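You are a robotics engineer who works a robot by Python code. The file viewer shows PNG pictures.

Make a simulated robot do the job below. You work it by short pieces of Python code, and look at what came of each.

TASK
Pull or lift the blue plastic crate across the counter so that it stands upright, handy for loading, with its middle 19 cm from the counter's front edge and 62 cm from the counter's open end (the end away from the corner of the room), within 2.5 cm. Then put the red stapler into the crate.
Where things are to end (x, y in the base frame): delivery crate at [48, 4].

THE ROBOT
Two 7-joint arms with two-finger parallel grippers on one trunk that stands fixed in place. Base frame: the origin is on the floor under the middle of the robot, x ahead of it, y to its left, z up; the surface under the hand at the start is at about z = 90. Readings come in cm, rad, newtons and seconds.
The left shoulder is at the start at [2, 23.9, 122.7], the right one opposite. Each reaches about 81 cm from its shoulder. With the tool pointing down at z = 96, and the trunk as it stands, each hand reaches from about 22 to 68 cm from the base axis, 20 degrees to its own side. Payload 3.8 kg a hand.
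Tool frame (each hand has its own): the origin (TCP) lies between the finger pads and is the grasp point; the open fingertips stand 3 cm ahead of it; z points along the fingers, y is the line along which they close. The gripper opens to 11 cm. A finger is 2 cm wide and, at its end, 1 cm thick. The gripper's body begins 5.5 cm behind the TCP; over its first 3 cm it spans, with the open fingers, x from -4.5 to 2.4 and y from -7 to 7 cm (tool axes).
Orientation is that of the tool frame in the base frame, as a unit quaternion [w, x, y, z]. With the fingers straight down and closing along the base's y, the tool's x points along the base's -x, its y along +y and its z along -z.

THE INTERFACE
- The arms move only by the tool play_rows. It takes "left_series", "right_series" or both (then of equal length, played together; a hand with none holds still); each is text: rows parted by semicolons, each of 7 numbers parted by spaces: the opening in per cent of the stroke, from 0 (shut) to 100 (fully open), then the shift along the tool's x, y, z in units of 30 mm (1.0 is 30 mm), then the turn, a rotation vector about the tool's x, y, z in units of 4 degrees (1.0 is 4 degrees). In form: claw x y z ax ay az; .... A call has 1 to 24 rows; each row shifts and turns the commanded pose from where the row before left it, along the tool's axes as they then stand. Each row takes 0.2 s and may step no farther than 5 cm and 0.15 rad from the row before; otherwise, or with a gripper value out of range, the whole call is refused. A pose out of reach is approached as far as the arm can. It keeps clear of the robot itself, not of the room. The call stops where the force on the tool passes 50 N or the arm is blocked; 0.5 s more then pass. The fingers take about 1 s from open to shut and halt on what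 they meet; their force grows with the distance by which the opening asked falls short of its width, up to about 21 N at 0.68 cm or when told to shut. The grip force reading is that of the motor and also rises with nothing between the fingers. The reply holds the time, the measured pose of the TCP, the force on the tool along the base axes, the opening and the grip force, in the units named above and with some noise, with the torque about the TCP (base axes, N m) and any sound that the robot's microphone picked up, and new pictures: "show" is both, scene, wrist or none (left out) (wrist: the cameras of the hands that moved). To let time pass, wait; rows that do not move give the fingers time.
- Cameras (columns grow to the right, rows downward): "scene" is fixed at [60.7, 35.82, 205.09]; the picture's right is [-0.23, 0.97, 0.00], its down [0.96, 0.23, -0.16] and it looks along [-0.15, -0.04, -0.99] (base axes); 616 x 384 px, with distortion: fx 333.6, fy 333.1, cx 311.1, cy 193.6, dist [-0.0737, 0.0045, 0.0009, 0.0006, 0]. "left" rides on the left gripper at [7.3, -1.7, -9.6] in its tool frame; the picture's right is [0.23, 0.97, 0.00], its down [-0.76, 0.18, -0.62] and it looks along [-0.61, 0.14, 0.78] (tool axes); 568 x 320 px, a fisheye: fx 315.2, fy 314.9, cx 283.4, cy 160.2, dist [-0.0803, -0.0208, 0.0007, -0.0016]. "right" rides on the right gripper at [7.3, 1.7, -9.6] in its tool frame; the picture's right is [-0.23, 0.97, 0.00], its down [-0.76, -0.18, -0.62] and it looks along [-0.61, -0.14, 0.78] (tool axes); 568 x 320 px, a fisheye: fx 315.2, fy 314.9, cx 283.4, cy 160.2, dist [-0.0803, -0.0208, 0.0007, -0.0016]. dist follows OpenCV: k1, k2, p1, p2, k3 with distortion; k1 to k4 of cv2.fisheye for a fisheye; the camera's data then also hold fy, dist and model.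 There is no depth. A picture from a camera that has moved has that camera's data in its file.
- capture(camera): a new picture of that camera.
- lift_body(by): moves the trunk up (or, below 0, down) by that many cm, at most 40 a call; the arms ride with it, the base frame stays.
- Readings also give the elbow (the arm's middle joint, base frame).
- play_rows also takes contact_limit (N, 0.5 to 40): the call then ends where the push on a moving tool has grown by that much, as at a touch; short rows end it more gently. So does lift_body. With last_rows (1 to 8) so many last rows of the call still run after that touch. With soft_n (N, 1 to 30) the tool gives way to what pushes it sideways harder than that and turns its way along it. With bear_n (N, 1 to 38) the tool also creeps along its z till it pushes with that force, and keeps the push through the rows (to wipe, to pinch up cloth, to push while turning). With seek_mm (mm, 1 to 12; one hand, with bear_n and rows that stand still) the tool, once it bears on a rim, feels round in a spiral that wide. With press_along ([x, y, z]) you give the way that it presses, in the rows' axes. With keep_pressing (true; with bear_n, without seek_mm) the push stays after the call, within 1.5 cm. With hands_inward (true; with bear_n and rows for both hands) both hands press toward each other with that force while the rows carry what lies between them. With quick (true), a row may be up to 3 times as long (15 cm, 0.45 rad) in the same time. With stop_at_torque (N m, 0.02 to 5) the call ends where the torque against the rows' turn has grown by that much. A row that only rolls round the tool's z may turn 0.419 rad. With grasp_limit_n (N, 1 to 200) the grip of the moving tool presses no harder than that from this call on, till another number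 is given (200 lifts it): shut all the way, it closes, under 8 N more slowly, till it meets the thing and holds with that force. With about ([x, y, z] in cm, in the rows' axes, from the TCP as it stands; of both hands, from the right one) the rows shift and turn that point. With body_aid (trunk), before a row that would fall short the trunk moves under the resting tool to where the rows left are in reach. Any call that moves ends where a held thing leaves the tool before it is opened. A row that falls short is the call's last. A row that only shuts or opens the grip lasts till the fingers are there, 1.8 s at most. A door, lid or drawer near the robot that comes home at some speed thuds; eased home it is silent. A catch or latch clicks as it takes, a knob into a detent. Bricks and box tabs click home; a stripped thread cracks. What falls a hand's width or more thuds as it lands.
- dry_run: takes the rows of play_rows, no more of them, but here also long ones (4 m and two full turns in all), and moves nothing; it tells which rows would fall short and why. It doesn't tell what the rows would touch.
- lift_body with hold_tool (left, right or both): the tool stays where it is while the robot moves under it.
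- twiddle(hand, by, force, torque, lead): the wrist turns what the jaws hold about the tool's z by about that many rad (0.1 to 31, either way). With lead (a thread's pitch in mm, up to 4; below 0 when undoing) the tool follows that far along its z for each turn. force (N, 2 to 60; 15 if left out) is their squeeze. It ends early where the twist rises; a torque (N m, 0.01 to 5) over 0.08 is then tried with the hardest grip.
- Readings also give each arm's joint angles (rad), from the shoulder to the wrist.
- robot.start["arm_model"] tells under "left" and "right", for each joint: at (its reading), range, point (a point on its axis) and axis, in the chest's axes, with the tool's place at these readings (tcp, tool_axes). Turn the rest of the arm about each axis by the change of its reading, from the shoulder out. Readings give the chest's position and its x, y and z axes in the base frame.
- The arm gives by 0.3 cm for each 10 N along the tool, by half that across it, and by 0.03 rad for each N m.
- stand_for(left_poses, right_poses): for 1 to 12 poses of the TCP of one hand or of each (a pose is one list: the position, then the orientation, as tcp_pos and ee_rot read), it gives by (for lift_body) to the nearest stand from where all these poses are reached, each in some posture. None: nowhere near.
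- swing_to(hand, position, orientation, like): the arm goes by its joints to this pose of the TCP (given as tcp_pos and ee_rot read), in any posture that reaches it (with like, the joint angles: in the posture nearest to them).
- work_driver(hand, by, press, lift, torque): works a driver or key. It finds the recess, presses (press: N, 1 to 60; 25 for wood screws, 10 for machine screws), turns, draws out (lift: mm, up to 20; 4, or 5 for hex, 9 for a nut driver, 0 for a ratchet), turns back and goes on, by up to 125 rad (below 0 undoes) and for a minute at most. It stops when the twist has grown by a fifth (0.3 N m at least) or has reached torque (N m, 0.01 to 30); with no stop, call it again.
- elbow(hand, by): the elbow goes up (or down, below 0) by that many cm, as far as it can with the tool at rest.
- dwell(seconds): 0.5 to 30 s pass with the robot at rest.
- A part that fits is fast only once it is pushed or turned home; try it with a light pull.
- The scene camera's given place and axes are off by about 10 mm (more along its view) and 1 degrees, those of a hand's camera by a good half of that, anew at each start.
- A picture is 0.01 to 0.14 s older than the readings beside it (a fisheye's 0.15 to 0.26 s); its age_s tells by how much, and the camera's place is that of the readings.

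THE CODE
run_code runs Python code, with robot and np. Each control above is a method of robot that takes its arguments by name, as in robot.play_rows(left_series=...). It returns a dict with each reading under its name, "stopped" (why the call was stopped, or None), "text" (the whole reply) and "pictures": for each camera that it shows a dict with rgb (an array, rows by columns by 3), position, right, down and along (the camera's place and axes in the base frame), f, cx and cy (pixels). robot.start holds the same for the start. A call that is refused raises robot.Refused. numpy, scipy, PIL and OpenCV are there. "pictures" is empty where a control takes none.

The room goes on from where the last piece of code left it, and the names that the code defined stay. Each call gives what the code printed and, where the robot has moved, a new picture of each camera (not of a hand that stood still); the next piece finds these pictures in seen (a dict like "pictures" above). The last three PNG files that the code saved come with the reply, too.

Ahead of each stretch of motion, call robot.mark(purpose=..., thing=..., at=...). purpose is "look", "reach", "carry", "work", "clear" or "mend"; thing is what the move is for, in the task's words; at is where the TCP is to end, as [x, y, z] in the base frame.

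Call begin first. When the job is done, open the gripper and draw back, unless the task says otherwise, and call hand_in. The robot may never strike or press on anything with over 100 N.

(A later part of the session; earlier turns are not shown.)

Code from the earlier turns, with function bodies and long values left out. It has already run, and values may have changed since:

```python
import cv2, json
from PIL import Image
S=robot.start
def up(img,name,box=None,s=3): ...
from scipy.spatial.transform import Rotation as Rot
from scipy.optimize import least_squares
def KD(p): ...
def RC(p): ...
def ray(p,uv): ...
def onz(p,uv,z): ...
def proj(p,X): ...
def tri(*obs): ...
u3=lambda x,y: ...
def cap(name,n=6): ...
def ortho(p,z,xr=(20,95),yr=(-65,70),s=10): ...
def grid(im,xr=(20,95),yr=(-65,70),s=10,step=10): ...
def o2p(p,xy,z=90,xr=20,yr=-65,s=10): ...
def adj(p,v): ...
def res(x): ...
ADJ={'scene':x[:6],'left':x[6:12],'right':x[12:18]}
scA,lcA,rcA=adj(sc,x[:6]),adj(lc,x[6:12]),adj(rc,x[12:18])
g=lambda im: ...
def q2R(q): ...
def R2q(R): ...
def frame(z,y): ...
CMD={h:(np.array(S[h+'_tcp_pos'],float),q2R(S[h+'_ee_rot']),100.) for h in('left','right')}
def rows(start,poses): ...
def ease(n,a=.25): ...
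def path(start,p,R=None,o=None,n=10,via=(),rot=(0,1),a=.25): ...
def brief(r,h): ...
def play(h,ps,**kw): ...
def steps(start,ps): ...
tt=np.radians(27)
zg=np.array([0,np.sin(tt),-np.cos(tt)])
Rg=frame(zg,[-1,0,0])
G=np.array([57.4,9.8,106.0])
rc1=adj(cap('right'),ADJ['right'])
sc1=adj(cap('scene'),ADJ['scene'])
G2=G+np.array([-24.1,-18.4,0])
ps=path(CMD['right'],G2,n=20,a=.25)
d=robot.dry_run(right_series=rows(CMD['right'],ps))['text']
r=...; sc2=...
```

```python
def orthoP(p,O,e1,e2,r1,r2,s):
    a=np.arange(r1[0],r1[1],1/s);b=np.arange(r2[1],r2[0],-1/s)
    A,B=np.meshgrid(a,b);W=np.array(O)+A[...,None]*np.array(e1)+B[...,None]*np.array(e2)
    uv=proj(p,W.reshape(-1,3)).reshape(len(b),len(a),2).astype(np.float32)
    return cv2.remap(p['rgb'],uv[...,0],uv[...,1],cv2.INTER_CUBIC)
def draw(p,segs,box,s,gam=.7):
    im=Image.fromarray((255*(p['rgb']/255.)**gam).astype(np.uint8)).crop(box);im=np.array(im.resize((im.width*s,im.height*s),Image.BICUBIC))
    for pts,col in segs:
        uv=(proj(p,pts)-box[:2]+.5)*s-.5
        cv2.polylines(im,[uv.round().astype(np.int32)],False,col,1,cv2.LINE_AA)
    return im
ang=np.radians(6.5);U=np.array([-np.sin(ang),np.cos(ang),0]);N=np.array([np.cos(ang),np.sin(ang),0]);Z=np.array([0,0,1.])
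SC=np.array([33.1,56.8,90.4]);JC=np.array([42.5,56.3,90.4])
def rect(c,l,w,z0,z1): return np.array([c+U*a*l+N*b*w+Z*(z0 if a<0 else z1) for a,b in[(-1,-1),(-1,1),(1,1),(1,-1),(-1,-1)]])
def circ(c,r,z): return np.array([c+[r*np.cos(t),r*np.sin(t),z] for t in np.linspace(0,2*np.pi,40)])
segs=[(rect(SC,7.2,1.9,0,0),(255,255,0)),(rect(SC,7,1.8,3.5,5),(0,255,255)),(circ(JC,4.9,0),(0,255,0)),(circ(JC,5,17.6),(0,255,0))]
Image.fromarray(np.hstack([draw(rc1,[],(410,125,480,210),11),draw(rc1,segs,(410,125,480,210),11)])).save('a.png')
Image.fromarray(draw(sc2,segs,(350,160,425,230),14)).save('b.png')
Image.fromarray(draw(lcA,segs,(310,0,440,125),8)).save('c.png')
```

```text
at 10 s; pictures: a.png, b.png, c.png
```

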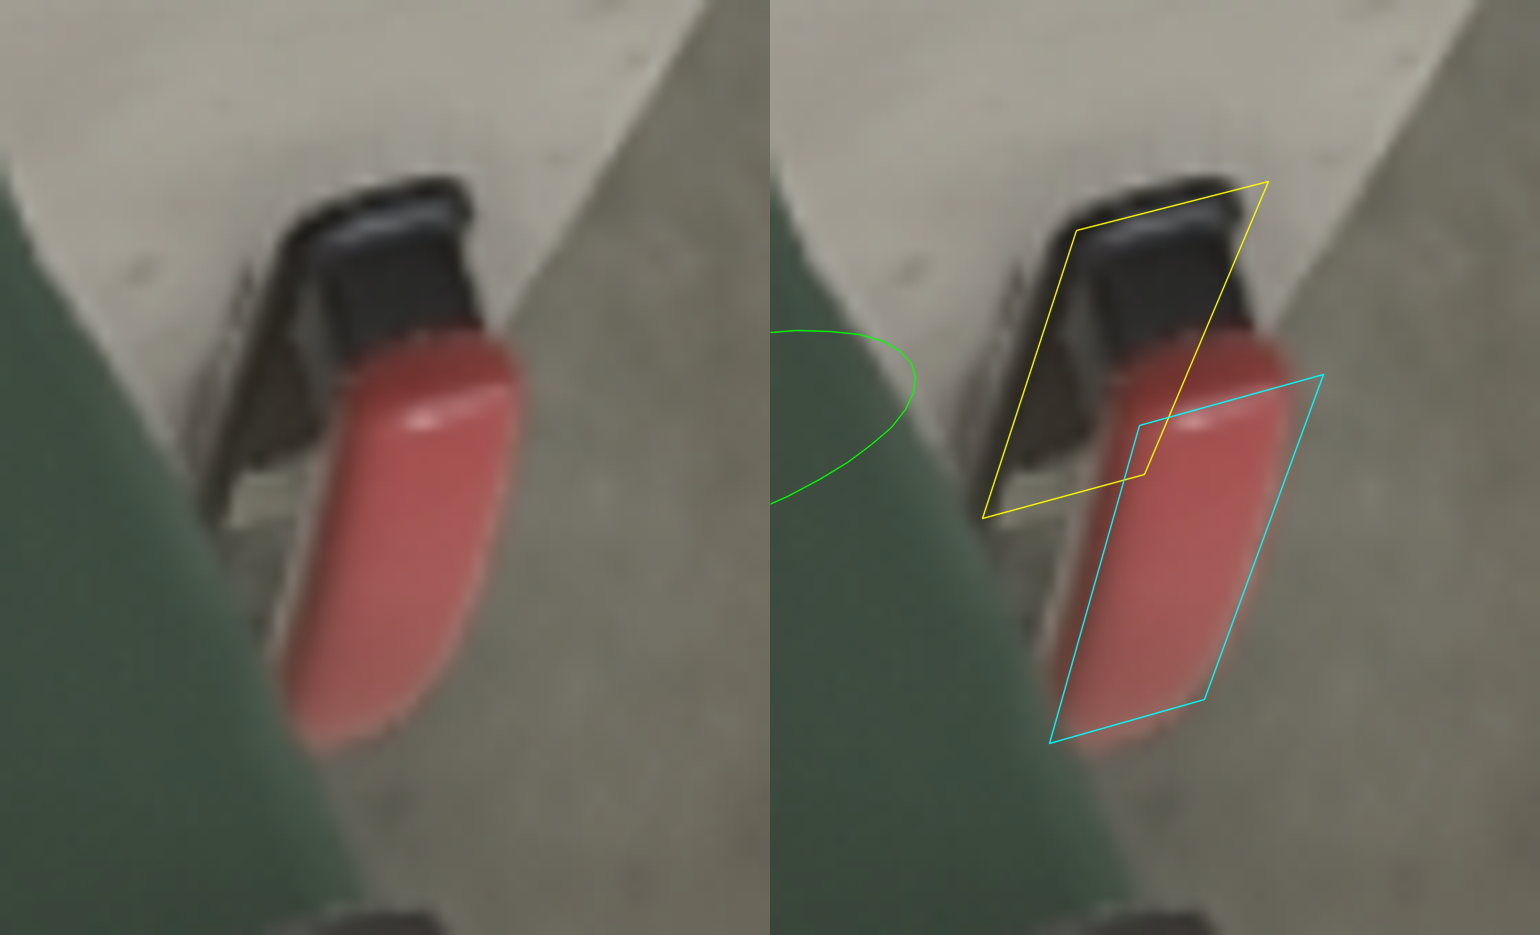

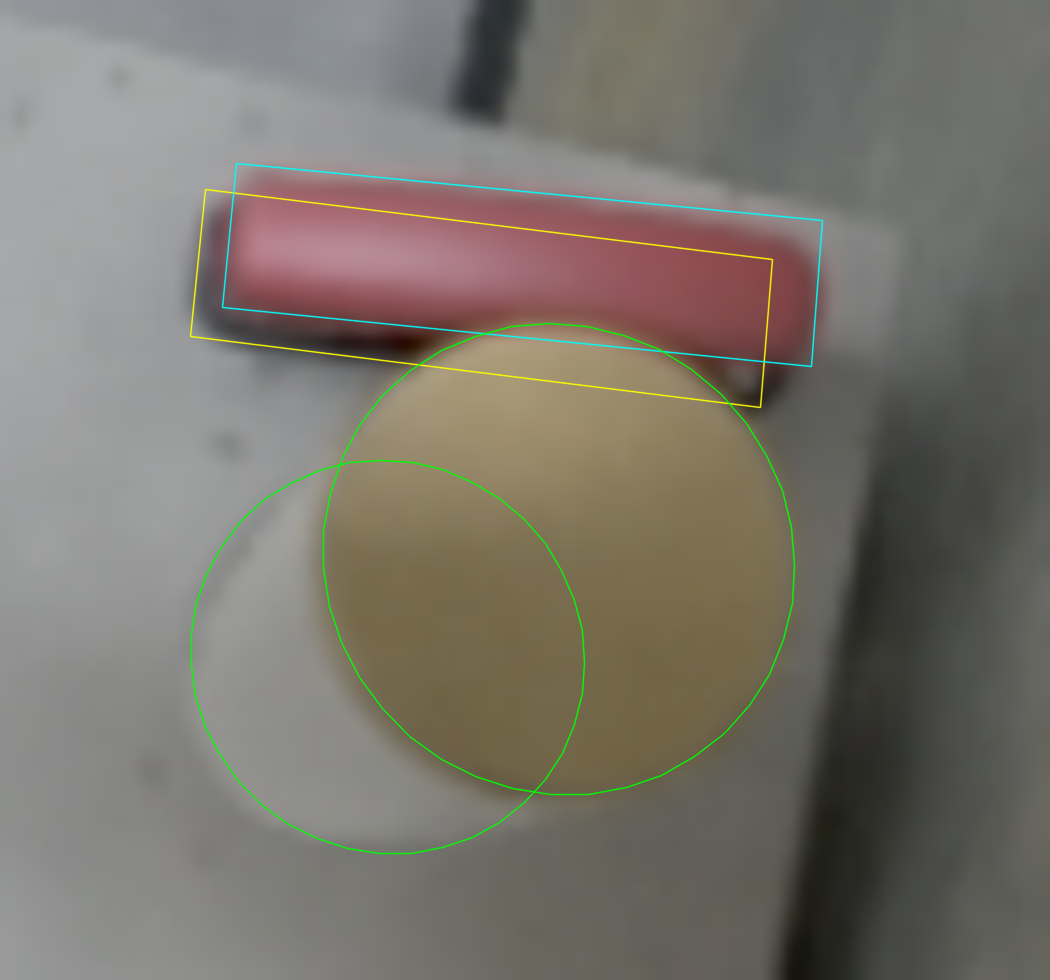

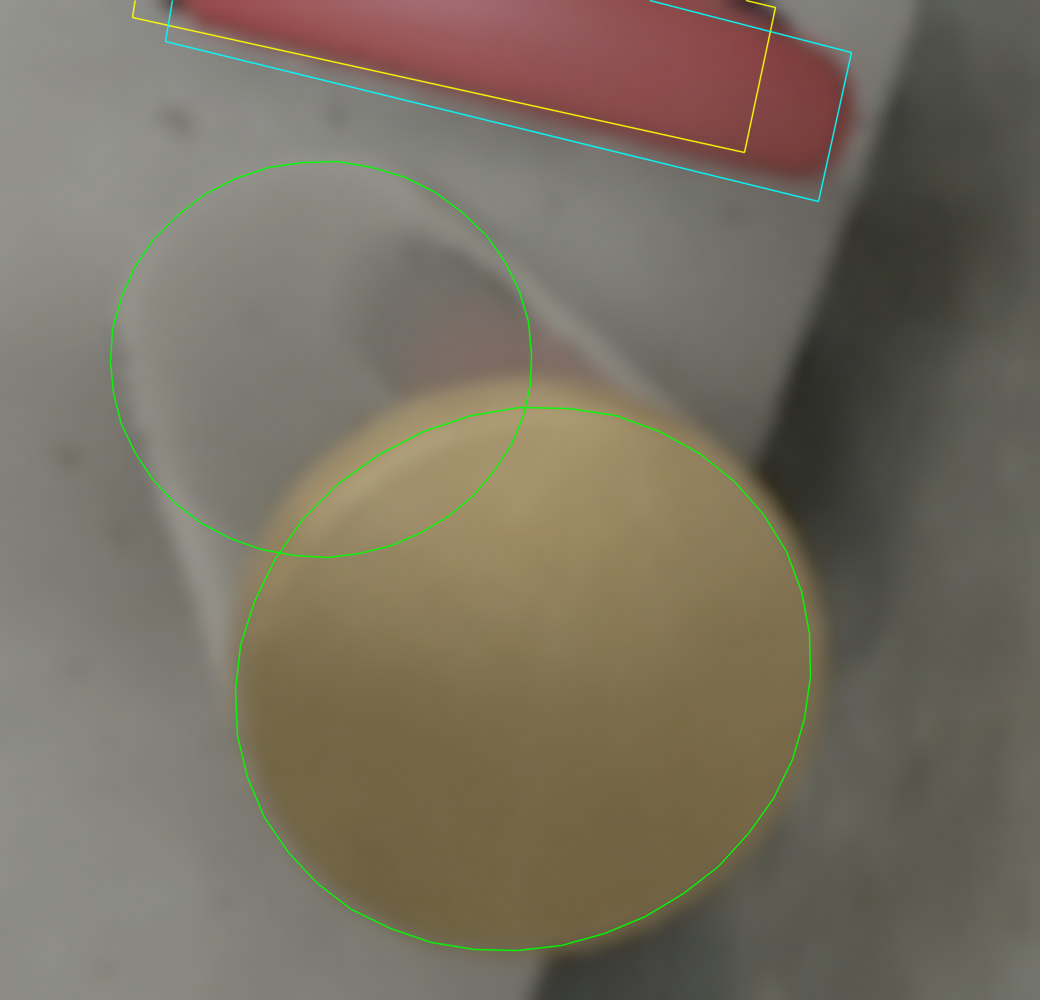

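```python
def boxp(x,y,z,d=.4):
    g=[np.linspace(a,b,max(2,int((b-a)/d)+1)) for a,b in(x,y,z)]
    return np.array(np.meshgrid(*g)).reshape(3,-1).T
def grip(w):
    h=w/2;D={}
    D['fing']=np.vstack([boxp((-1,1),(h,h+1),(.5,3)),boxp((-1.2,1.2),(h,h+1.6),(-5.5,.8))]);D['fing']=np.vstack([D['fing'],D['fing']*[1,-1,1]])
    D['body']=np.vstack([boxp((-2.4,2.4),(-5.9,5.9),(-10.5,-5.5)),boxp((-4.5,-2.4),(-1.9,1.9),(-10.5,-5.5))])
    D['cam']=np.vstack([boxp((5.8,10),(-3.8,.4),(-12.6,-8.3)),boxp((2,7),(-2.5,1),(-13,-10.5))])
    b=boxp((-5,5),(-5,5),(-24,-10),.5)
    D['wrist']=b[(np.linalg.norm(b-[0,0,-19],axis=1)<5.1)|((np.linalg.norm(b[:,:2],axis=1)<3.6)&(b[:,2]>-19))]
    return D
def dj(P):
    a=np.linalg.norm(P[:,:2]-JC[:2],axis=1)-5.1;b=P[:,2]-108.1
    return np.where((a>0)&(b>0),np.hypot(a,b),np.maximum(a,b)).min()
SC=np.array([33.1,56.9,90.4])
def gp(u0,h,t,sg):
    t=np.radians(t);return SC+U*u0+Z*h,frame(U*np.sin(t)-Z*np.cos(t),sg*N)
D=grip(5.3)
for sg in(1,-1):
  for t in(30,40,50,60):
    for u0 in(-5,-4.5,-4,-3):
        p,R=gp(u0,3.6,t,sg)
        print(sg,t,u0,{k:round(dj(p+R.apply(v)),1).item() for k,v in D.items()},{k:round((p+R.apply(v))[:,2].min()-90.4,1).item() for k,v in D.items()})
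for sg in(1,-1):
  for t in(35,40,45,50):
    p,R=gp(-4.5,3.5,t,sg);z=R.apply([0,0,1])
    for yaw in(-6.5,-30):
        R2=Rot.from_euler('z',yaw,degrees=True)*R
        ps=[(p-z*10,R,50),(p,R,50),(p+[0,-8,22],R,50),(np.array([48,6,116]),R2,50),(np.array([48,6,94.8]),R2,50)]
        print(sg,t,yaw,robot.dry_run(left_series=rows(CMD['left'],ps),right_series=rows(CMD['right'],[(G2+[-1,-18,20],Rg,50)]*5))['text'])
```

```text
1 30 -5 {'fing': 0.3, 'body': 0.1, 'cam': 3.5, 'wrist': 4.1} {'fing': 0.5, 'body': 6.1, 'cam': 13.7, 'wrist': 10.5}
1 30 -4.5 {'fing': 0.1, 'body': -0.2, 'cam': 3.4, 'wrist': 3.7} {'fing': 0.5, 'body': 6.1, 'cam': 13.7, 'wrist': 10.5}
1 30 -4 {'fing': 0.0, 'body': -0.6, 'cam': 3.3, 'wrist': 3.4} {'fing': 0.5, 'body': 6.1, 'cam': 13.7, 'wrist': 10.5}
1 30 -3 {'fing': -0.1, 'body': -1.2, 'cam': 3.2, 'wrist': 2.9} {'fing': 0.5, 'body': 6.1, 'cam': 13.7, 'wrist': 10.5}
1 40 -5 {'fing': 0.3, 'body': 1.0, 'cam': 3.8, 'wrist': 5.3} {'fing': 0.7, 'body': 4.9, 'cam': 12.9, 'wrist': 9.0}
1 40 -4.5 {'fing': 0.1, 'body': 0.6, 'cam': 3.8, 'wrist': 4.9} {'fing': 0.7, 'body': 4.9, 'cam': 12.9, 'wrist': 9.0}
1 40 -4 {'fing': 0.0, 'body': 0.2, 'cam': 3.8, 'wrist': 4.5} {'fing': 0.7, 'body': 4.9, 'cam': 12.9, 'wrist': 9.0}
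1 40 -3 {'fing': -0.1, 'body': -0.6, 'cam': 3.6, 'wrist': 3.9} {'fing': 0.7, 'body': 4.9, 'cam': 12.9, 'wrist': 9.0}
1 50 -5 {'fing': 0.3, 'body': 1.8, 'cam': 4.4, 'wrist': 6.5} {'fing': 0.9, 'body': 3.7, 'cam': 11.9, 'wrist': 7.3}
1 50 -4.5 {'fing': 0.1, 'body': 1.4, 'cam': 4.2, 'wrist': 6.1} {'fing': 0.9, 'body': 3.7, 'cam': 11.9, 'wrist': 7.3}
1 50 -4 {'fing': 0.0, 'body': 0.9, 'cam': 4.1, 'wrist': 5.7} {'fing': 0.9, 'body': 3.7, 'cam': 11.9, 'wrist': 7.3}
1 50 -3 {'fing': -0.1, 'body': 0.1, 'cam': 3.9, 'wrist': 4.9} {'fing': 0.9, 'body': 3.7, 'cam': 11.9, 'wrist': 7.3}
1 60 -5 {'fing': 0.3, 'body': 2.6, 'cam': 5.4, 'wrist': 7.6} {'fing': 1.2, 'body': 2.5, 'cam': 10.6, 'wrist': 5.6}
1 60 -4.5 {'fing': 0.2, 'body': 2.1, 'cam': 5.1, 'wrist': 7.2} {'fing': 1.2, 'body': 2.5, 'cam': 10.6, 'wrist': 5.6}
1 60 -4 {'fing': 0.0, 'body': 1.7, 'cam': 4.9, 'wrist': 6.8} {'fing': 1.2, 'body': 2.5, 'cam': 10.6, 'wrist': 5.6}
1 60 -3 {'fing': -0.1, 'body': 0.9, 'cam': 4.4, 'wrist': 6.0} {'fing': 1.2, 'body': 2.5, 'cam': 10.6, 'wrist': 5.6}
-1 30 -5 {'fing': 0.3, 'body': 0.1, 'cam': 7.2, 'wrist': 4.1} {'fing': 0.5, 'body': 7.2, 'cam': 5.8, 'wrist': 10.5}
-1 30 -4.5 {'fing': 0.1, 'body': -0.2, 'cam': 6.8, 'wrist': 3.7} {'fing': 0.5, 'body': 7.2, 'cam': 5.8, 'wrist': 10.5}
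-1 30 -4 {'fing': 0.0, 'body': -0.6, 'cam': 6.4, 'wrist': 3.4} {'fing': 0.5, 'body': 7.2, 'cam': 5.8, 'wrist': 10.5}
-1 30 -3 {'fing': -0.1, 'body': -1.2, 'cam': 5.6, 'wrist': 2.9} {'fing': 0.5, 'body': 7.2, 'cam': 5.8, 'wrist': 10.5}
-1 40 -5 {'fing': 0.3, 'body': 1.0, 'cam': 8.4, 'wrist': 5.3} {'fing': 0.7, 'body': 6.3, 'cam': 3.5, 'wrist': 9.0}
-1 40 -4.5 {'fing': 0.1, 'body': 0.6, 'cam': 7.9, 'wrist': 4.9} {'fing': 0.7, 'body': 6.3, 'cam': 3.5, 'wrist': 9.0}
-1 40 -4 {'fing': 0.0, 'body': 0.2, 'cam': 7.5, 'wrist': 4.5} {'fing': 0.7, 'body': 6.3, 'cam': 3.5, 'wrist': 9.0}
-1 40 -3 {'fing': -0.1, 'body': -0.6, 'cam': 6.7, 'wrist': 3.9} {'fing': 0.7, 'body': 6.3, 'cam': 3.5, 'wrist': 9.0}
-1 50 -5 {'fing': 0.3, 'body': 1.8, 'cam': 9.3, 'wrist': 6.5} {'fing': 0.9, 'body': 5.3, 'cam': 1.3, 'wrist': 7.3}
-1 50 -4.5 {'fing': 0.1, 'body': 1.4, 'cam': 8.8, 'wrist': 6.1} {'fing': 0.9, 'body': 5.3, 'cam': 1.3, 'wrist': 7.3}
-1 50 -4 {'fing': 0.0, 'body': 0.9, 'cam': 8.4, 'wrist': 5.7} {'fing': 0.9, 'body': 5.3, 'cam': 1.3, 'wrist': 7.3}
-1 50 -3 {'fing': -0.1, 'body': 0.1, 'cam': 7.5, 'wrist': 4.9} {'fing': 0.9, 'body': 5.3, 'cam': 1.3, 'wrist': 7.3}
-1 60 -5 {'fing': 0.3, 'body': 2.6, 'cam': 9.4, 'wrist': 7.6} {'fing': 1.2, 'body': 4.3, 'cam': -0.9, 'wrist': 5.6}
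-1 60 -4.5 {'fing': 0.2, 'body': 2.1, 'cam': 8.9, 'wrist': 7.2} {'fing': 1.2, 'body': 4.3, 'cam': -0.9, 'wrist': 5.6}
-1 60 -4 {'fing': 0.0, 'body': 1.7, 'cam': 8.5, 'wrist': 6.8} {'fing': 1.2, 'body': 4.3, 'cam': -0.9, 'wrist': 5.6}
-1 60 -3 {'fing': -0.1, 'body': 0.9, 'cam': 7.6, 'wrist': 6.0} {'fing': 1.2, 'body': 4.3, 'cam': -0.9, 'wrist': 5.6}
1 35 -6.5 left hand would fall short: row 4, 5 (row 4: joint 2, 6 at its end (1 is at the shoulder); short by 19.1 cm and 0.052 rad; another posture of the arm reaches the last pose; with body_aid the robot looks for a place from which the rows are in reach)
1 35 -30 left hand would fall short: row 4, 5 (row 4: joint 1, 2, 6 at its end (1 is at the shoulder); short by 17.5 cm and 0.227 rad; another posture of the arm reaches the last pose; with body_aid the robot looks for a place from which the rows are in reach)
1 40 -6.5 left hand would fall short: row 4, 5 (row 4: joint 2, 6 at its end (1 is at the shoulder); short by 21.1 cm and 0.052 rad; another posture of the arm reaches the last pose; with body_aid the robot looks for a place from which the rows are in reach)
1 40 -30 left hand would fall short: row 4, 5 (row 4: joint 2, 6 at its end (1 is at the shoulder); short by 19.3 cm and 0.244 rad; another posture of the arm reaches the last pose; with body_aid the robot looks for a place from which the rows are in reach)
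1 45 -6.5 left hand would fall short: row 4, 5 (row 4: joint 2, 6 at its end (1 is at the shoulder); short by 23.1 cm and 0.07 rad; another posture of the arm reaches the last pose; with body_aid the robot looks for a place from which the rows are in reach)
1 45 -30 left hand would fall short: row 4, 5 (row 4: joint 2, 6 at its end (1 is at the shoulder); short by 21.4 cm and 0.262 rad; another posture of the arm reaches the last pose; with body_aid the robot looks for a place from which the rows are in reach)
1 50 -6.5 left hand would fall short: row 4, 5 (row 4: joint 2, 6 at its end (1 is at the shoulder); short by 25.3 cm and 0.07 rad; another posture of the arm reaches the last pose; with body_aid the robot looks for a place from which the rows are in reach)
1 50 -30 left hand would fall short: row 4, 5 (row 4: joint 2, 6 at its end (1 is at the shoulder); short by 23.6 cm and 0.297 rad; another posture of the arm reaches the last pose; with body_aid the robot looks for a place from which the rows are in reach)
-1 35 -6.5 left hand would fall short: row 4, 5 (row 4: joint 2, 6 at its end (1 is at the shoulder); short by 19.2 cm and 0.052 rad; another posture of the arm reaches the last pose; with body_aid the robot looks for a place from which the rows are in reach)
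-1 35 -30 left hand would fall short: row 4, 5 (row 4: joint 1, 2, 6 at its end (1 is at the shoulder); short by 17.4 cm and 0.227 rad; another posture of the arm reaches the last pose; with body_aid the robot looks for a place from which the rows are in reach)
-1 40 -6.5 left hand would fall short: row 4, 5 (row 4: joint 2, 6 at its end (1 is at the shoulder); short by 21.1 cm and 0.052 rad; another posture of the arm reaches the last pose; with body_aid the robot looks for a place from which the rows are in reach)
-1 40 -30 left hand would fall short: row 4, 5 (row 4: joint 2, 6 at its end (1 is at the shoulder); short by 19.4 cm and 0.244 rad; another posture of the arm reaches the last pose; with body_aid the robot looks for a place from which the rows are in reach)
-1 45 -6.5 left hand would fall short: row 4, 5 (row 4: joint 2, 6 at its end (1 is at the shoulder); short by 23.2 cm and 0.07 rad; another posture of the arm reaches the last pose; with body_aid the robot looks for a place from which the rows are in reach)
-1 45 -30 left hand would fall short: row 4, 5 (row 4: joint 2, 6 at its end (1 is at the shoulder); short by 21.3 cm and 0.262 rad; another posture of the arm reaches the last pose; with body_aid the robot looks for a place from which the rows are in reach)
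-1 50 -6.5 left hand would fall short: row 4, 5 (row 4: joint 2, 6 at its end (1 is at the shoulder); short by 25.5 cm and 0.07 rad; another posture of the arm reaches the last pose; with body_aid the robot looks for a place from which the rows are in reach)
-1 50 -30 left hand would fall short: row 4, 5 (row 4: joint 2, 6 at its end (1 is at the shoulder); short by 23.7 cm and 0.297 rad; another posture of the arm reaches the last pose; with body_aid the robot looks for a place from which the rows are in reach)
at 10 s; pictures: scene
```

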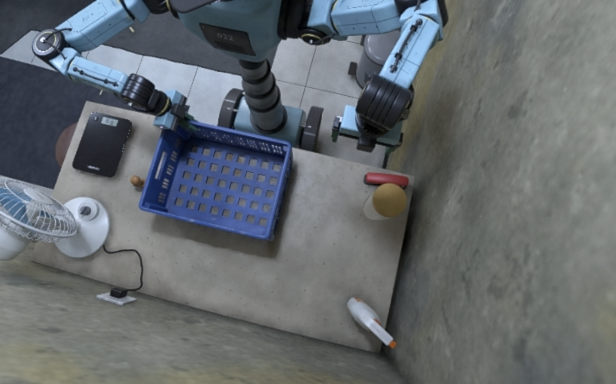

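```python
AM=S['arm_model'];CH=np.array([0,0,122.7])
def fk(h,q):
    m=AM[h];R=np.eye(3);t=np.zeros(3);pts=[]
    for i in range(7):
        P=np.array(m['point'][i]);a=np.array(m['axis'][i]);pts.append(R@P+t)
        Ri=Rot.from_rotvec(a*(q[i]-m['at'][i])).as_matrix();t=R@(P-Ri@P)+t;R=R@Ri
    return R@np.array(m['tcp'])+t+CH,Rot.from_matrix(R@np.array(m['tool_axes']).T),np.array(pts)+CH
print(fk('right',r['right_joint angles'])[0],r['right_tcp_pos'],r['left_tcp_pos'])
RH=[(G2+[-1,-18,20],Rg,50)]
for sg in(1,-1):
  for t in(48,):
    p,R=gp(-4.7,3.4,t,sg);z=R.apply([0,0,1])
    for yaw,pp in((-60,(48,12)),(-96.5,(48,8)),(-130,(49,4)),(-150,(49,4)),(-170,(48,3)),(-186.5,(48,3))):
        Y=lambda f:Rot.from_euler('z',yaw*f,degrees=True)*R
        ps=[(p-z*10,R,50),(p,R,50),(p+[0,-10,22],Y(.1),50),(np.array([44,25,118]),Y(.55),50),(np.array([*pp,116]),Y(1),50),(np.array([*pp,94.6]),Y(1),50)]
        print(sg,t,yaw,robot.dry_run(left_series=rows(CMD['left'],ps),right_series=rows(CMD['right'],RH*len(ps)))['text'][:150])
```

```text
[ 33.23  -8.52 106.19] [33.22, -8.49, 105.95] [36.62, 42.18, 134.44]
1 48 -60 left hand would fall short: row 5, 6 (row 5: joint 1, 2, 6 at its end (1 is at the shoulder); short by 12.0 cm and 0.401 rad; another posture of the a
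1 48 -96.5 left hand would fall short: row 5, 6 (row 5: joint 1, 2 at its end (1 is at the shoulder); short by 5.1 cm and 0.209 rad; another posture of the arm r
1 48 -130 left hand would fall short: row 6 (row 6: joint 1, 2 at its end (1 is at the shoulder); short by 17.1 cm and 0.0 rad; another posture of the arm reach
1 48 -150 left hand would fall short: row 6 (row 6: joint 1, 2 at its end (1 is at the shoulder); short by 11.9 cm and 0.0 rad; another posture of the arm reach
1 48 -170 left hand would fall short: row 5, 6 (row 5: joint 1, 7 at its end (1 is at the shoulder); short by 3.7 cm and 0.244 rad; another posture of the arm r
1 48 -186.5 left hand would fall short: row 5, 6 (row 5: joint 1, 7 at its end (1 is at the shoulder); short by 8.6 cm and 0.576 rad; another posture of the arm r
-1 48 -60 left hand would fall short: row 5, 6 (row 5: joint 1, 2, 6 at its end (1 is at the shoulder); short by 11.6 cm and 0.384 rad; another posture of the a
-1 48 -96.5 left hand would fall short: row 5, 6 (row 5: joint 1, 2 at its end (1 is at the shoulder); short by 5.1 cm and 0.209 rad; another posture of the arm r
-1 48 -130 left hand would fall short: row 6 (row 6: joint 1, 2 at its end (1 is at the shoulder); short by 17.1 cm and 0.0 rad; another posture of the arm reach
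-1 48 -150 left hand would fall short: row 6 (row 6: joint 1, 2 at its end (1 is at the shoulder); short by 12.1 cm and 0.0 rad; another posture of the arm reach
-1 48 -170 left hand would fall short: row 6 (row 6: joint 1, 2 at its end (1 is at the shoulder); short by 13.4 cm and 0.0 rad; another posture of the arm reach
-1 48 -186.5 left hand would fall short: row 6 (row 6: joint 1, 2 at its end (1 is at the shoulder); short by 20.2 cm and 0.0 rad; another posture of the arm reach
at 10 s; pictures: scene
```

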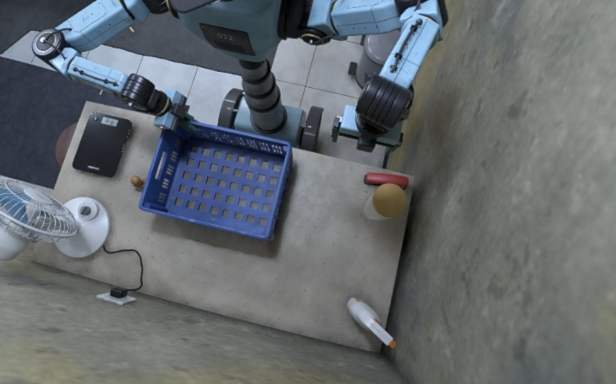

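```python
LIM=np.array(AM['left']['range'])
def ik(p,R,q0,ez=None,w=.02):
    def f(q):
        a,b,pts=fk('left',q)
        return np.r_[a-p,30*(b*R.inv()).as_rotvec(),w*(q-q0),0 if ez is None else .05*(pts[3][2]-ez)]
    s=least_squares(f,np.clip(q0,LIM[:,0]+.06,LIM[:,1]-.06),bounds=(LIM[:,0]+.05,LIM[:,1]-.05))
    return s.x,np.linalg.norm(s.fun[:6])
CC=np.array([47.35,4.0])
def dcr(P):
    d=np.abs(P[:,:2]-CC);o=np.linalg.norm(np.maximum(d-[15.1,20.1],0),axis=1);i=np.maximum(np.min([14,19]-d,axis=1),0)
    return np.hypot(o+i,np.maximum(P[:,2]-107.4,0)).min()
def clr(q,w=5):
    p,R,pts=fk('left',q);P=p+R.apply(np.vstack(list(D.values())))
    fa=np.linspace(pts[3],pts[5],30)
    return dict(jar=round(dj(P),1).item(),crate=round(dcr(P),1).item(),wall=round(67-max(P[:,1].max(),pts[3][1]+6),1).item(),fa_crate=round(dcr(fa)-4.5,1).item(),fa_jar=round(dj(fa)-4.5,1).item())
qs=np.array(r['left_joint angles'])
for sg in(1,-1):
    p,R=gp(-4.7,3.4,48 if sg>0 else 45,sg);z=R.apply([0,0,1])
    qg,e=ik(p,R,np.array([1.2,1.1,-1.1,1.8,2.2,-1.2,-1.3*sg]),ez=119);print('sg',sg,'grasp',qg,round(e,2),fk('left',qg)[2][3],clr(qg))
    pp=p-z*9+Z*5
    qp,e=ik(pp,R,qg,ez=120);print('pre',pp,qp,round(e,2))
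    for s in np.linspace(0,1,9):
        q=qs+(qp-qs)*s;a=fk('left',q);print('   ',a[0],a[2][3],clr(q))
    for yaw,pp in((-6.5,(48,10)),(-30,(50,10)),(-60,(49,12)),(-130,(50,4)),(-150,(50,2)),(-170,(49,2)),(-186.5,(48,2))):
        q=qg.copy()
        for f in np.linspace(.1,1,10):
            q,e=ik(p*(1-f)+f*np.array([*pp,94.6]),Rot.from_euler('z',yaw*f,degrees=True)*R,q,ez=126)
        print(yaw,q,round(e,2),fk('left',q)[2][3],clr(q))
```

```text
sg 1 grasp [ 1.3   1.29 -1.79  1.95  0.77 -1.82 -0.68] 0.0 [ 13.15  54.05 118.99] {'jar': 0.2, 'crate': 9.0, 'wall': 7.0, 'fa_crate': 9.6, 'fa_jar': 9.4}
pre [ 34.39  45.58 104.82] [ 2.01  1.14 -2.27  2.13  1.15 -1.96 -0.54] 0.02
    [ 36.65  42.15 134.73] [  8.83  47.28 144.01] {'jar': 24.5, 'crate': 28.3, 'wall': 13.7, 'fa_crate': 42.8, 'fa_jar': 40.0}
    [ 31.27  51.4  130.27] [  3.46  50.73 140.73] {'jar': 20.0, 'crate': 30.9, 'wall': 9.7, 'fa_crate': 43.7, 'fa_jar': 36.7}
    [ 26.88  56.49 123.15] [  0.22  53.43 135.8 ] {'jar': 15.5, 'crate': 31.8, 'wall': 4.4, 'fa_crate': 42.4, 'fa_jar': 30.3}
    [ 24.91  57.44 115.18] [ -0.45  55.24 130.36] {'jar': 13.0, 'crate': 30.5, 'wall': 3.2, 'fa_crate': 38.4, 'fa_jar': 22.4}
    [ 25.38  55.31 108.31] [  1.35  56.12 125.6 ] {'jar': 7.0, 'crate': 26.0, 'wall': 4.9, 'fa_crate': 32.2, 'fa_jar': 14.8}
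    [ 27.42  51.66 103.74] [  5.01  56.11 122.55] {'jar': 2.8, 'crate': 21.0, 'wall': 4.9, 'fa_crate': 24.7, 'fa_jar': 9.9}
    [ 30.    48.11 101.76] [  9.54  55.35 121.85] {'jar': 3.3, 'crate': 15.8, 'wall': 5.6, 'fa_crate': 17.2, 'fa_jar': 10.1}
    [ 32.46  45.87 102.19] [ 13.83  54.   123.63] {'jar': 4.9, 'crate': 10.8, 'wall': 7.0, 'fa_crate': 11.3, 'fa_jar': 13.6}
    [ 34.39  45.59 104.81] [ 16.86  52.22 127.6 ] {'jar': 3.7, 'crate': 7.5, 'wall': 8.8, 'fa_crate': 8.1, 'fa_jar': 16.7}
-6.5 [ 1.74 -0.25 -2.52  1.1   1.9  -1.59 -0.44] 0.0 [ 32.77  14.18 125.41] {'jar': 38.3, 'crate': 5.9, 'wall': 46.8, 'fa_crate': 6.4, 'fa_jar': 37.4}
-30 [ 1.74 -0.13 -2.37  1.33  1.49 -1.53 -0.55] 0.0 [ 33.62  17.78 126.  ] {'jar': 37.4, 'crate': 6.0, 'wall': 43.2, 'fa_crate': 5.0, 'fa_jar': 34.3}
-60 [ 1.73  0.16 -2.26  1.77  0.95 -1.48 -0.69] 0.0 [ 34.08  26.67 126.  ] {'jar': 35.1, 'crate': 0.0, 'wall': 34.3, 'fa_crate': -0.3, 'fa_jar': 26.8}
-130 [ 1.74  0.4  -2.3   1.89  0.32 -0.65 -1.36] 0.0 [ 32.44  34.41 126.  ] {'jar': 34.6, 'crate': 0.0, 'wall': 26.6, 'fa_crate': 0.1, 'fa_jar': 21.6}
-150 [ 1.74  0.41 -2.31  1.78  0.34 -0.27 -1.63] 0.0 [ 32.31  34.77 126.01] {'jar': 32.9, 'crate': 3.3, 'wall': 26.2, 'fa_crate': 1.8, 'fa_jar': 21.4}
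-170 [ 1.75  0.42 -2.34  1.65 -0.2   0.13 -1.34] 0.0 [ 32.21  35.03 126.05] {'jar': 30.7, 'crate': 2.4, 'wall': 26.0, 'fa_crate': 0.6, 'fa_jar': 21.0}
-186.5 [ 1.75  0.37 -2.36  1.52  0.    0.44 -1.71] 0.0 [ 32.66  33.75 125.97] {'jar': 30.4, 'crate': 1.9, 'wall': 27.2, 'fa_crate': 0.5, 'fa_jar': 21.5}
sg -1 grasp [ 1.27  1.31 -1.73  1.96  0.8  -1.79  2.43] 0.0 [ 12.39  54.32 118.99] {'jar': 0.2, 'crate': 9.8, 'wall': 6.7, 'fa_crate': 10.3, 'fa_jar': 9.0}
pre [ 34.35  45.91 105.16] [ 1.99  1.19 -2.2   2.13  1.15 -1.96  2.55] 0.02
    [ 36.65  42.15 134.73] [  8.83  47.28 144.01] {'jar': 24.5, 'crate': 28.3, 'wall': 13.7, 'fa_crate': 42.8, 'fa_jar': 40.0}
    [ 31.35  51.21 130.6 ] [  3.49  50.6  140.92] {'jar': 20.4, 'crate': 30.9, 'wall': 9.6, 'fa_crate': 43.8, 'fa_jar': 37.0}
    [ 26.96  56.41 123.91] [  0.15  53.24 136.23] {'jar': 14.5, 'crate': 32.2, 'wall': 5.0, 'fa_crate': 42.7, 'fa_jar': 31.1}
    [ 24.85  57.71 116.27] [ -0.76  55.06 130.96] {'jar': 10.5, 'crate': 29.6, 'wall': 4.1, 'fa_crate': 39.1, 'fa_jar': 23.7}
    [ 25.16  56.   109.53] [  0.71  56.03 126.25] {'jar': 6.7, 'crate': 23.6, 'wall': 5.0, 'fa_crate': 33.2, 'fa_jar': 16.3}
    [ 27.12  52.67 104.89] [  4.02  56.19 123.06] {'jar': 2.9, 'crate': 17.7, 'wall': 4.8, 'fa_crate': 26.2, 'fa_jar': 11.1}
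    [ 29.74  49.19 102.72] [  8.28  55.63 122.04] {'jar': 3.2, 'crate': 12.2, 'wall': 5.4, 'fa_crate': 19.0, 'fa_jar': 10.4}
    [ 32.31  46.71 102.89] [ 12.47  54.51 123.37] {'jar': 4.9, 'crate': 7.8, 'wall': 6.5, 'fa_crate': 13.0, 'fa_jar': 13.5}
    [ 34.36  45.91 105.15] [ 15.61  52.96 126.84] {'jar': 3.5, 'crate': 5.9, 'wall': 8.0, 'fa_crate': 9.5, 'fa_jar': 16.6}
-6.5 [ 1.75 -0.22 -2.48  1.14  1.89 -1.56  2.71] 0.0 [ 33.02  15.21 125.99] {'jar': 38.4, 'crate': 6.6, 'wall': 45.8, 'fa_crate': 7.1, 'fa_jar': 36.7}
-30 [ 1.74 -0.09 -2.33  1.35  1.48 -1.52  2.58] 0.0 [ 33.84  19.01 126.  ] {'jar': 37.5, 'crate': 6.3, 'wall': 42.0, 'fa_crate': 5.5, 'fa_jar': 33.2}
-60 [ 1.73  0.19 -2.24  1.77  0.98 -1.45  2.41] 0.0 [ 34.    27.55 126.  ] {'jar': 35.1, 'crate': 0.0, 'wall': 33.5, 'fa_crate': 0.4, 'fa_jar': 26.2}
-130 [ 1.74  0.4  -2.27  1.87  0.46 -0.64  1.65] 0.0 [ 32.42  34.46 126.  ] {'jar': 35.0, 'crate': 0.5, 'wall': 26.5, 'fa_crate': 0.8, 'fa_jar': 21.6}
-150 [ 1.74  0.41 -2.28  1.76  0.63 -0.29  1.22] 0.0 [ 32.35  34.66 126.01] {'jar': 33.5, 'crate': 3.7, 'wall': 26.3, 'fa_crate': 2.5, 'fa_jar': 21.4}
-170 [ 1.75  0.42 -2.31  1.65 -0.68  0.17  2.29] 0.0 [ 32.25  34.9  126.1 ] {'jar': 31.4, 'crate': 3.1, 'wall': 26.1, 'fa_crate': 1.4, 'fa_jar': 21.2}
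-186.5 [ 1.71  0.4  -2.27  1.52  2.81 -0.45 -1.42] 0.0 [ 32.49  34.49 125.09] {'jar': 31.1, 'crate': 2.6, 'wall': 26.5, 'fa_crate': 1.0, 'fa_jar': 20.7}
at 10 s; pictures: none, as the robot has not moved
```

```python
Dall=np.vstack(list(grip(11).values()))[::7]
def swingclr(qp):
    m=[];tc=[]
    for s in np.linspace(0,1,21):
        p,R,pts=fk('left',qs+(qp-qs)*s);P=p+R.apply(Dall);tc.append(p)
        m.append([dj(P),dcr(P),67-P[:,1].max(),P[:,2].min()-90.4])
    tc=np.array(tc);return np.min(m,0),round(np.linalg.norm(np.diff(tc,axis=0),axis=1).sum()/np.linalg.norm(tc[-1]-tc[0]),2)
for t in(25,35,48):
  for pp in([34.3,46,104],[34.5,44,108]):
    _,R=gp(0,0,t,1)
    for ez in(118,121,124,128):
        qp,e=ik(np.array(pp),R,np.array([1.4,1.25,-1.8,2,.9,-1.8,-.6]),ez=ez)
        print(t,pp,ez,qp,round(e,2),*swingclr(qp))
```

```text
25 [34.3, 46, 104] 118 [ 1.    1.36 -0.99  2.1   1.17 -1.96 -0.83] 0.0 [ 0.38 14.11  3.81 12.34] 1.47
25 [34.3, 46, 104] 121 [ 1.29  1.39 -1.31  2.1   1.21 -1.9  -0.81] 0.0 [ 0.59 14.11  2.97 12.35] 1.53
25 [34.3, 46, 104] 124 [ 1.83  1.38 -1.9   2.1   1.27 -1.8  -0.77] 0.0 [ 0.87 14.11  1.93 12.12] 1.64
25 [34.3, 46, 104] 128 [ 2.31  1.3  -2.46  2.1   1.35 -1.66 -0.73] 0.0 [ 1.07 14.11  1.53 11.12] 1.71
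25 [34.5, 44, 108] 118 [ 1.64  1.34 -1.56  2.12  1.33 -1.96 -0.75] 0.02 [ 1.66 13.65  3.58 16.03] 1.75
25 [34.5, 44, 108] 121 [ 1.64  1.34 -1.56  2.12  1.33 -1.96 -0.75] 0.01 [ 1.66 13.65  3.58 16.04] 1.75
25 [34.5, 44, 108] 124 [ 1.73  1.34 -1.66  2.12  1.34 -1.94 -0.74] 0.0 [ 1.72 13.65  3.41 15.92] 1.77
25 [34.5, 44, 108] 128 [ 2.22  1.29 -2.23  2.12  1.42 -1.8  -0.72] 0.0 [ 1.93 13.65  2.69 14.68] 1.86
35 [34.3, 46, 104] 118 [ 1.58  1.32 -1.69  2.12  1.13 -1.96 -0.71] 0.01 [ 1.04 11.71  2.1  11.92] 1.64
35 [34.3, 46, 104] 121 [ 1.58  1.32 -1.69  2.12  1.13 -1.96 -0.71] 0.0 [ 1.04 11.71  2.1  11.92] 1.64
35 [34.3, 46, 104] 124 [ 1.78  1.31 -1.91  2.12  1.16 -1.91 -0.69] 0.0 [ 1.17 11.71  1.89 11.58] 1.67
35 [34.3, 46, 104] 128 [ 2.17  1.24 -2.37  2.12  1.25 -1.77 -0.64] 0.0 [ 1.54 11.71  1.85 10.44] 1.73
35 [34.5, 44, 108] 118 [ 1.99  1.25 -2.02  2.14  1.29 -1.96 -0.65] 0.03 [ 2.08 12.2   3.01 14.37] 1.88
35 [34.5, 44, 108] 121 [ 1.99  1.25 -2.02  2.14  1.29 -1.96 -0.65] 0.02 [ 2.08 12.2   3.01 14.37] 1.88
35 [34.5, 44, 108] 124 [ 1.99  1.25 -2.03  2.14  1.29 -1.96 -0.65] 0.01 [ 2.09 12.2   3.01 14.37] 1.88
35 [34.5, 44, 108] 128 [ 2.1   1.23 -2.16  2.14  1.32 -1.91 -0.64] 0.0 [ 2.13 12.2   2.91 13.95] 1.9
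48 [34.3, 46, 104] 118 [ 1.96  1.16 -2.24  2.13  1.12 -1.96 -0.55] 0.03 [2.06 7.33 1.98 9.61] 1.78
48 [34.3, 46, 104] 121 [ 1.96  1.16 -2.24  2.13  1.12 -1.96 -0.55] 0.02 [2.06 7.33 1.98 9.61] 1.78
48 [34.3, 46, 104] 124 [ 1.96  1.16 -2.24  2.13  1.12 -1.96 -0.55] 0.01 [2.06 7.33 1.98 9.61] 1.78
48 [34.3, 46, 104] 128 [ 2.04  1.13 -2.34  2.13  1.15 -1.92 -0.53] 0.0 [2.21 7.33 2.05 9.16] 1.79
48 [34.5, 44, 108] 118 [ 2.17  1.07 -2.36  2.15  1.28 -1.96 -0.51] 0.04 [ 2.81  9.71  3.13 11.52] 2.03
48 [34.5, 44, 108] 121 [ 2.17  1.07 -2.36  2.15  1.28 -1.96 -0.51] 0.03 [ 2.81  9.71  3.13 11.52] 2.03
48 [34.5, 44, 108] 124 [ 2.17  1.07 -2.36  2.15  1.28 -1.96 -0.51] 0.02 [ 2.81  9.72  3.13 11.52] 2.03
48 [34.5, 44, 108] 128 [ 2.17  1.07 -2.36  2.15  1.28 -1.96 -0.51] 0.01 [ 2.81  9.72  3.13 11.52] 2.03
at 10 s; pictures: none, as the robot has not moved
```

```python
from scipy.optimize import minimize
from scipy.spatial import ConvexHull
Dh=np.vstack([v[ConvexHull(v).vertices] for v in grip(11).values()])
pG,RG=gp(-4.7,3.4,48,1);zG=RG.apply([0,0,1]);pP=pG-zG*8+Z*1
def cost(qp,show=False):
    A=[fk('left',qs+(qp-qs)*s) for s in np.linspace(0,1,8)]
    tc=np.array([a[0] for a in A]+[pP]);L=np.linalg.norm(np.diff(tc,axis=0),axis=1).sum()
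    Rs=[a[1] for a in A]+[RG];an=sum((Rs[i].inv()*Rs[i+1]).magnitude() for i in range(len(Rs)-1))
    P=np.vstack([a[0]+a[1].apply(Dh) for a in A]);wall=67-P[:,1].max();j=dj(P)
    if show: print(tc,L,an,wall,j,A[-1][1].apply([0,0,1]),A[-1][2][3])
    return L+6*an+max(0,9-wall)**2+max(0,5-j)**2
best=None
for q0 in([.8,1.3,-.8,2,1.3,-1.9,-.7],[1.3,1.1,-1.2,2,1.5,-1.8,-.5]):
    b=[(.6,2),(.6,1.33),(-2.3,2.3),(.5,2.35),(-2.7,2.7),(-1.92,1.92),(-2.8,2.8)]
    s=minimize(cost,q0,bounds=b,method='SLSQP',options=dict(maxiter=60));print(s.x,s.fun);cost(s.x,True)
```

```text
[ 0.6   1.33 -0.1   2.03  1.57 -1.92  0.05] 55.81450128590247
[[ 36.65  42.15 134.73]
 [ 34.29  46.31 132.23]
 [ 32.52  49.1  129.  ]
 [ 31.55  50.46 125.4 ]
 [ 31.49  50.43 121.83]
 [ 32.27  49.1  118.65]
 [ 33.73  46.56 116.21]
 [ 35.61  43.   114.74]
 [ 34.31  46.32 100.15]] 44.20752098989276 1.9338388764448269 9.134082659519464 4.937174548622702 [ 0.19 -0.07 -0.98] [  8.93  55.12 117.78]
[ 0.6   1.33 -0.1   2.03  1.57 -1.92  0.05] 55.81450111451828
[[ 36.65  42.15 134.73]
 [ 34.29  46.31 132.23]
 [ 32.52  49.1  129.  ]
 [ 31.55  50.46 125.41]
 [ 31.49  50.44 121.83]
 [ 32.27  49.1  118.65]
 [ 33.73  46.57 116.21]
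 [ 35.61  43.   114.74]
 [ 34.31  46.32 100.15]] 44.20699169613826 1.9339315833102058 9.133328460084925 4.937390747338894 [ 0.19 -0.07 -0.98] [  8.93  55.12 117.78]
at 10 s; pictures: none, as the robot has not moved
```

```python
RP=np.array([34,-26,120.])
st=(G2,Rg,45.)
ps=[st]+path(st,RP,Rg,100,n=13,via=[G2-zg*13],rot=(.35,1))
print(steps(CMD['right'],ps))
d=robot.dry_run(right_series=rows(CMD['right'],ps))['text'];print(d)
if 'every row' in d:
    robot.mark(purpose='clear',thing='blue plastic crate',at=RP.tolist())
    r=play('right',ps)
for q in([.7,1.3,-.35,2.05,1.42,-1.9,-.3],[.7,1.3,-.4,2.0,1.35,-1.88,-.6],[.6,1.33,-.3,2.0,1.38,-1.9,-.6]):
    cost(np.array(q),True)
```

```text
(np.float64(2.465969711114353), 0.0)
every row is in reach
{'stopped': None, 't': 13.8, 'right_tcp_pos': [33.86, -26.05, 120.0], 'right_ee_rot': [0.167, -0.687, 0.689, 0.162], 'right_contact_force': [-0.8, -0.5, 0.0], 'right_ft_torque': [0.0, -0.03, -0.03], 'right_grip_width': 10.81, 'right_gripper_force': 0.0, 'right_joint angles': [1.689, 1.265, -1.218, 2.086, 2.135, -1.58, -0.632], 'right_elbow': [14.13, -53.87, 125.09], "right joints allow a turn about the tool's z of": [3.665, -2.443], 'chest position': [0.02, -0.05, 122.67]}
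  > right joints allow a turn about the tool's z of: [3.665, -2.443]
[[ 36.65  42.15 134.73]
 [ 34.09  47.29 131.61]
 [ 32.16  50.67 127.56]
 [ 31.2   52.24 123.06]
 [ 31.35  52.04 118.63]
 [ 32.54  50.2  114.8 ]
 [ 34.53  46.91 111.97]
 [ 36.95  42.41 110.43]
 [ 34.31  46.32 100.15]] 47.28283935006692 1.9273819759908137 7.5468826070762915 1.448002603935937 [ 0.14  0.05 -0.99] [ 10.31  54.67 117.14]
[[ 36.65  42.15 134.73]
 [ 34.2   47.72 131.53]
 [ 32.3   51.5  127.34]
 [ 31.37  53.41 122.62]
 [ 31.59  53.48 117.93]
 [ 32.93  51.83 113.8 ]
 [ 35.16  48.66 110.69]
 [ 37.91  44.18 108.92]
 [ 34.31  46.32 100.15]] 47.57203599127423 1.9959908011785434 6.396447547292041 0.15954017570966528 [ 0.13  0.1  -0.99] [ 10.35  54.64 117.01]
[[ 36.65  42.15 134.73]
 [ 34.34  47.36 131.55]
 [ 32.5   50.96 127.5 ]
 [ 31.48  52.9  122.99]
 [ 31.43  53.19 118.46]
 [ 32.37  51.92 114.35]
 [ 34.14  49.25 111.06]
 [ 36.48  45.35 108.89]
 [ 34.31  46.32 100.15]] 44.88966332846243 1.9630382866994898 6.834791388019681 0.38399860649479933 [ 0.09  0.09 -0.99] [  9.15  54.98 117.25]
at 14 s; pictures: scene, right
```

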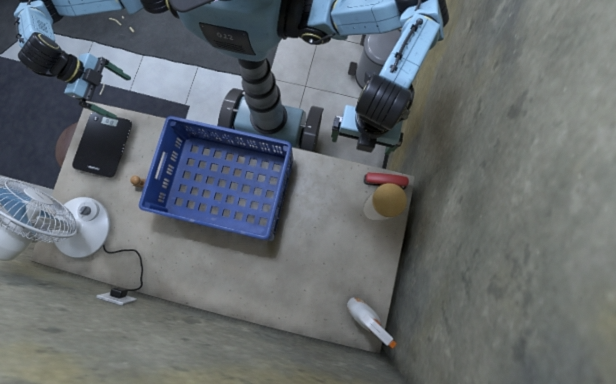

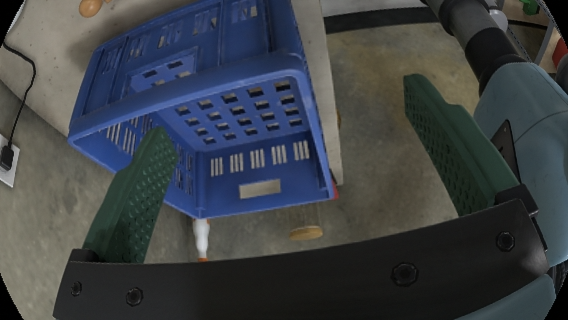

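```python
qw=np.array([.6,1.33,-.12,2.05,1.56,-1.91,-.1]);cost(qw,True)
pw,Rw,_=fk('left',qw)
robot.mark(purpose='reach',thing='red stapler',at=pG.tolist())
r=robot.swing_to(hand='left',position=pw.tolist(),orientation=R2q(Rw),like=qw.tolist());brief(r,'left')
CMD['left']=(pw,Rw,100.)
```

```text
[[ 36.65  42.15 134.73]
 [ 34.29  46.32 132.1 ]
 [ 32.51  49.08 128.76]
 [ 31.55  50.39 125.05]
 [ 31.48  50.28 121.38]
 [ 32.26  48.83 118.15]
 [ 33.71  46.17 115.66]
 [ 35.55  42.46 114.18]
 [ 34.31  46.32 100.15]] 44.414421987123475 1.9509222818285612 9.291712454536302 5.062420587153276 [ 0.18 -0.06 -0.98] [  8.96  55.11 117.73]
{'stopped': None, 't': 16.2, 'left_tcp_pos': [35.55, 42.45, 114.19], 'left_ee_rot': [0.097, 0.319, 0.943, 0.003], 'left_contact_force': [0.8, -0.3, 0.7], 'left_ft_torque': [-0.01, 0.01, 0.02], 'left_grip_width': 10.99, 'left_gripper_force': 0.1, 'left_joint angles': [0.616, 1.349, -0.148, 2.051, 1.573, -1.892, -0.096], 'left_elbow': [8.66, 55.35, 118.21], 'chest position': [-0.07, 0.03, 122.56]}
at 16 s; pictures: scene, left
```

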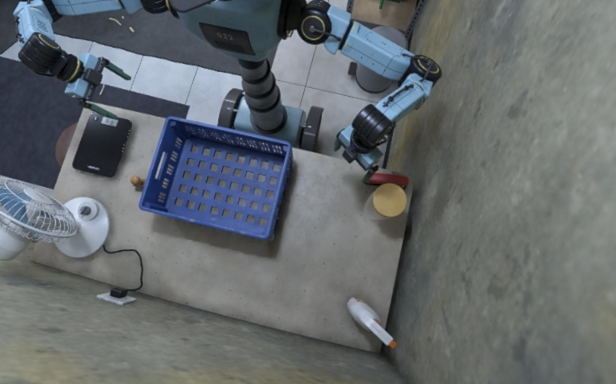

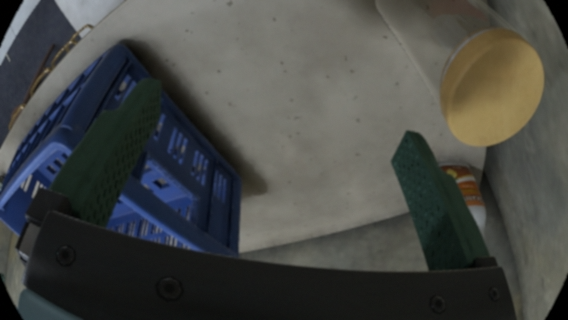

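```python
lc1=cap('left')
ps=path(CMD['left'],pP,RG,46,n=14,via=[[34.6,42.5,104.5]],a=.2)
print(steps(CMD['left'],ps))
cl=[]
for p,R,o in ps:
    P=p+R.apply(np.vstack(list(grip(min(11,o*.11+1)).values())));cl.append([dj(P),dcr(P)])
print(np.array(cl).T)
d=robot.dry_run(left_series=rows(CMD['left'],ps))['text'];print(d)
R2=Rot.from_euler('z',-15,degrees=True)*RG
d2=robot.dry_run(left_series=rows(CMD['left'],ps+[(pG,RG,46),(pG+[0,-5,12],RG,46),(np.array([38,40,115]),R2,46),(np.array([49,10,115]),R2,46),(np.array([49,10,94.4]),R2,46)]))['text'];print(d2)
if 'every row' in d and np.min(cl)>1.5:
    robot.mark(purpose='reach',thing='red stapler',at=pG.tolist())
    r=play('left',ps)
    lc2=cap('left');lc2A=adj(lc2,ADJ['left'])
    segs=[(rect(SC,7.2,1.8,0,0),(255,255,0)),(rect(SC,7,1.6,3.5,5),(0,255,255)),(circ(JC,4.9,0),(0,255,0)),(circ(JC,5,17.6),(0,255,0))]
    Image.fromarray(draw(lc2A,segs,(0,0,568,320),3)).save('a.png')
```

```text
(np.float64(1.560482068038443), 0.11226765414375764)
[[ 4.89  4.43  3.87  3.81  3.81  3.94  3.98  3.93  3.81  3.64  3.41  3.16  2.99  2.93]
 [12.9  12.92 12.85 13.28 13.37 12.94 12.57 11.77 11.01  9.43  7.42  5.9   5.04  4.79]]
every row is in reach
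every row is in reach
{'stopped': None, 't': 19.4, 'left_tcp_pos': [34.18, 46.32, 100.02], 'left_ee_rot': [-0.304, 0.608, 0.681, 0.273], 'left_contact_force': [0.0, -0.4, -0.2], 'left_ft_torque': [-0.02, 0.01, 0.0], 'left_grip_width': 5.2, 'left_gripper_force': 0.0, 'left_joint angles': [1.543, 1.208, -1.874, 2.093, 0.949, -2.012, -0.586], 'left_elbow': [16.0, 52.97, 121.48], "left joints allow a turn about the tool's z of": [2.443, -3.491], 'chest position': [0.11, 0.03, 122.81]}
  > left joints allow a turn about the tool's z of: [2.443, -3.491]
at 19 s; pictures: scene, left, a.png
```

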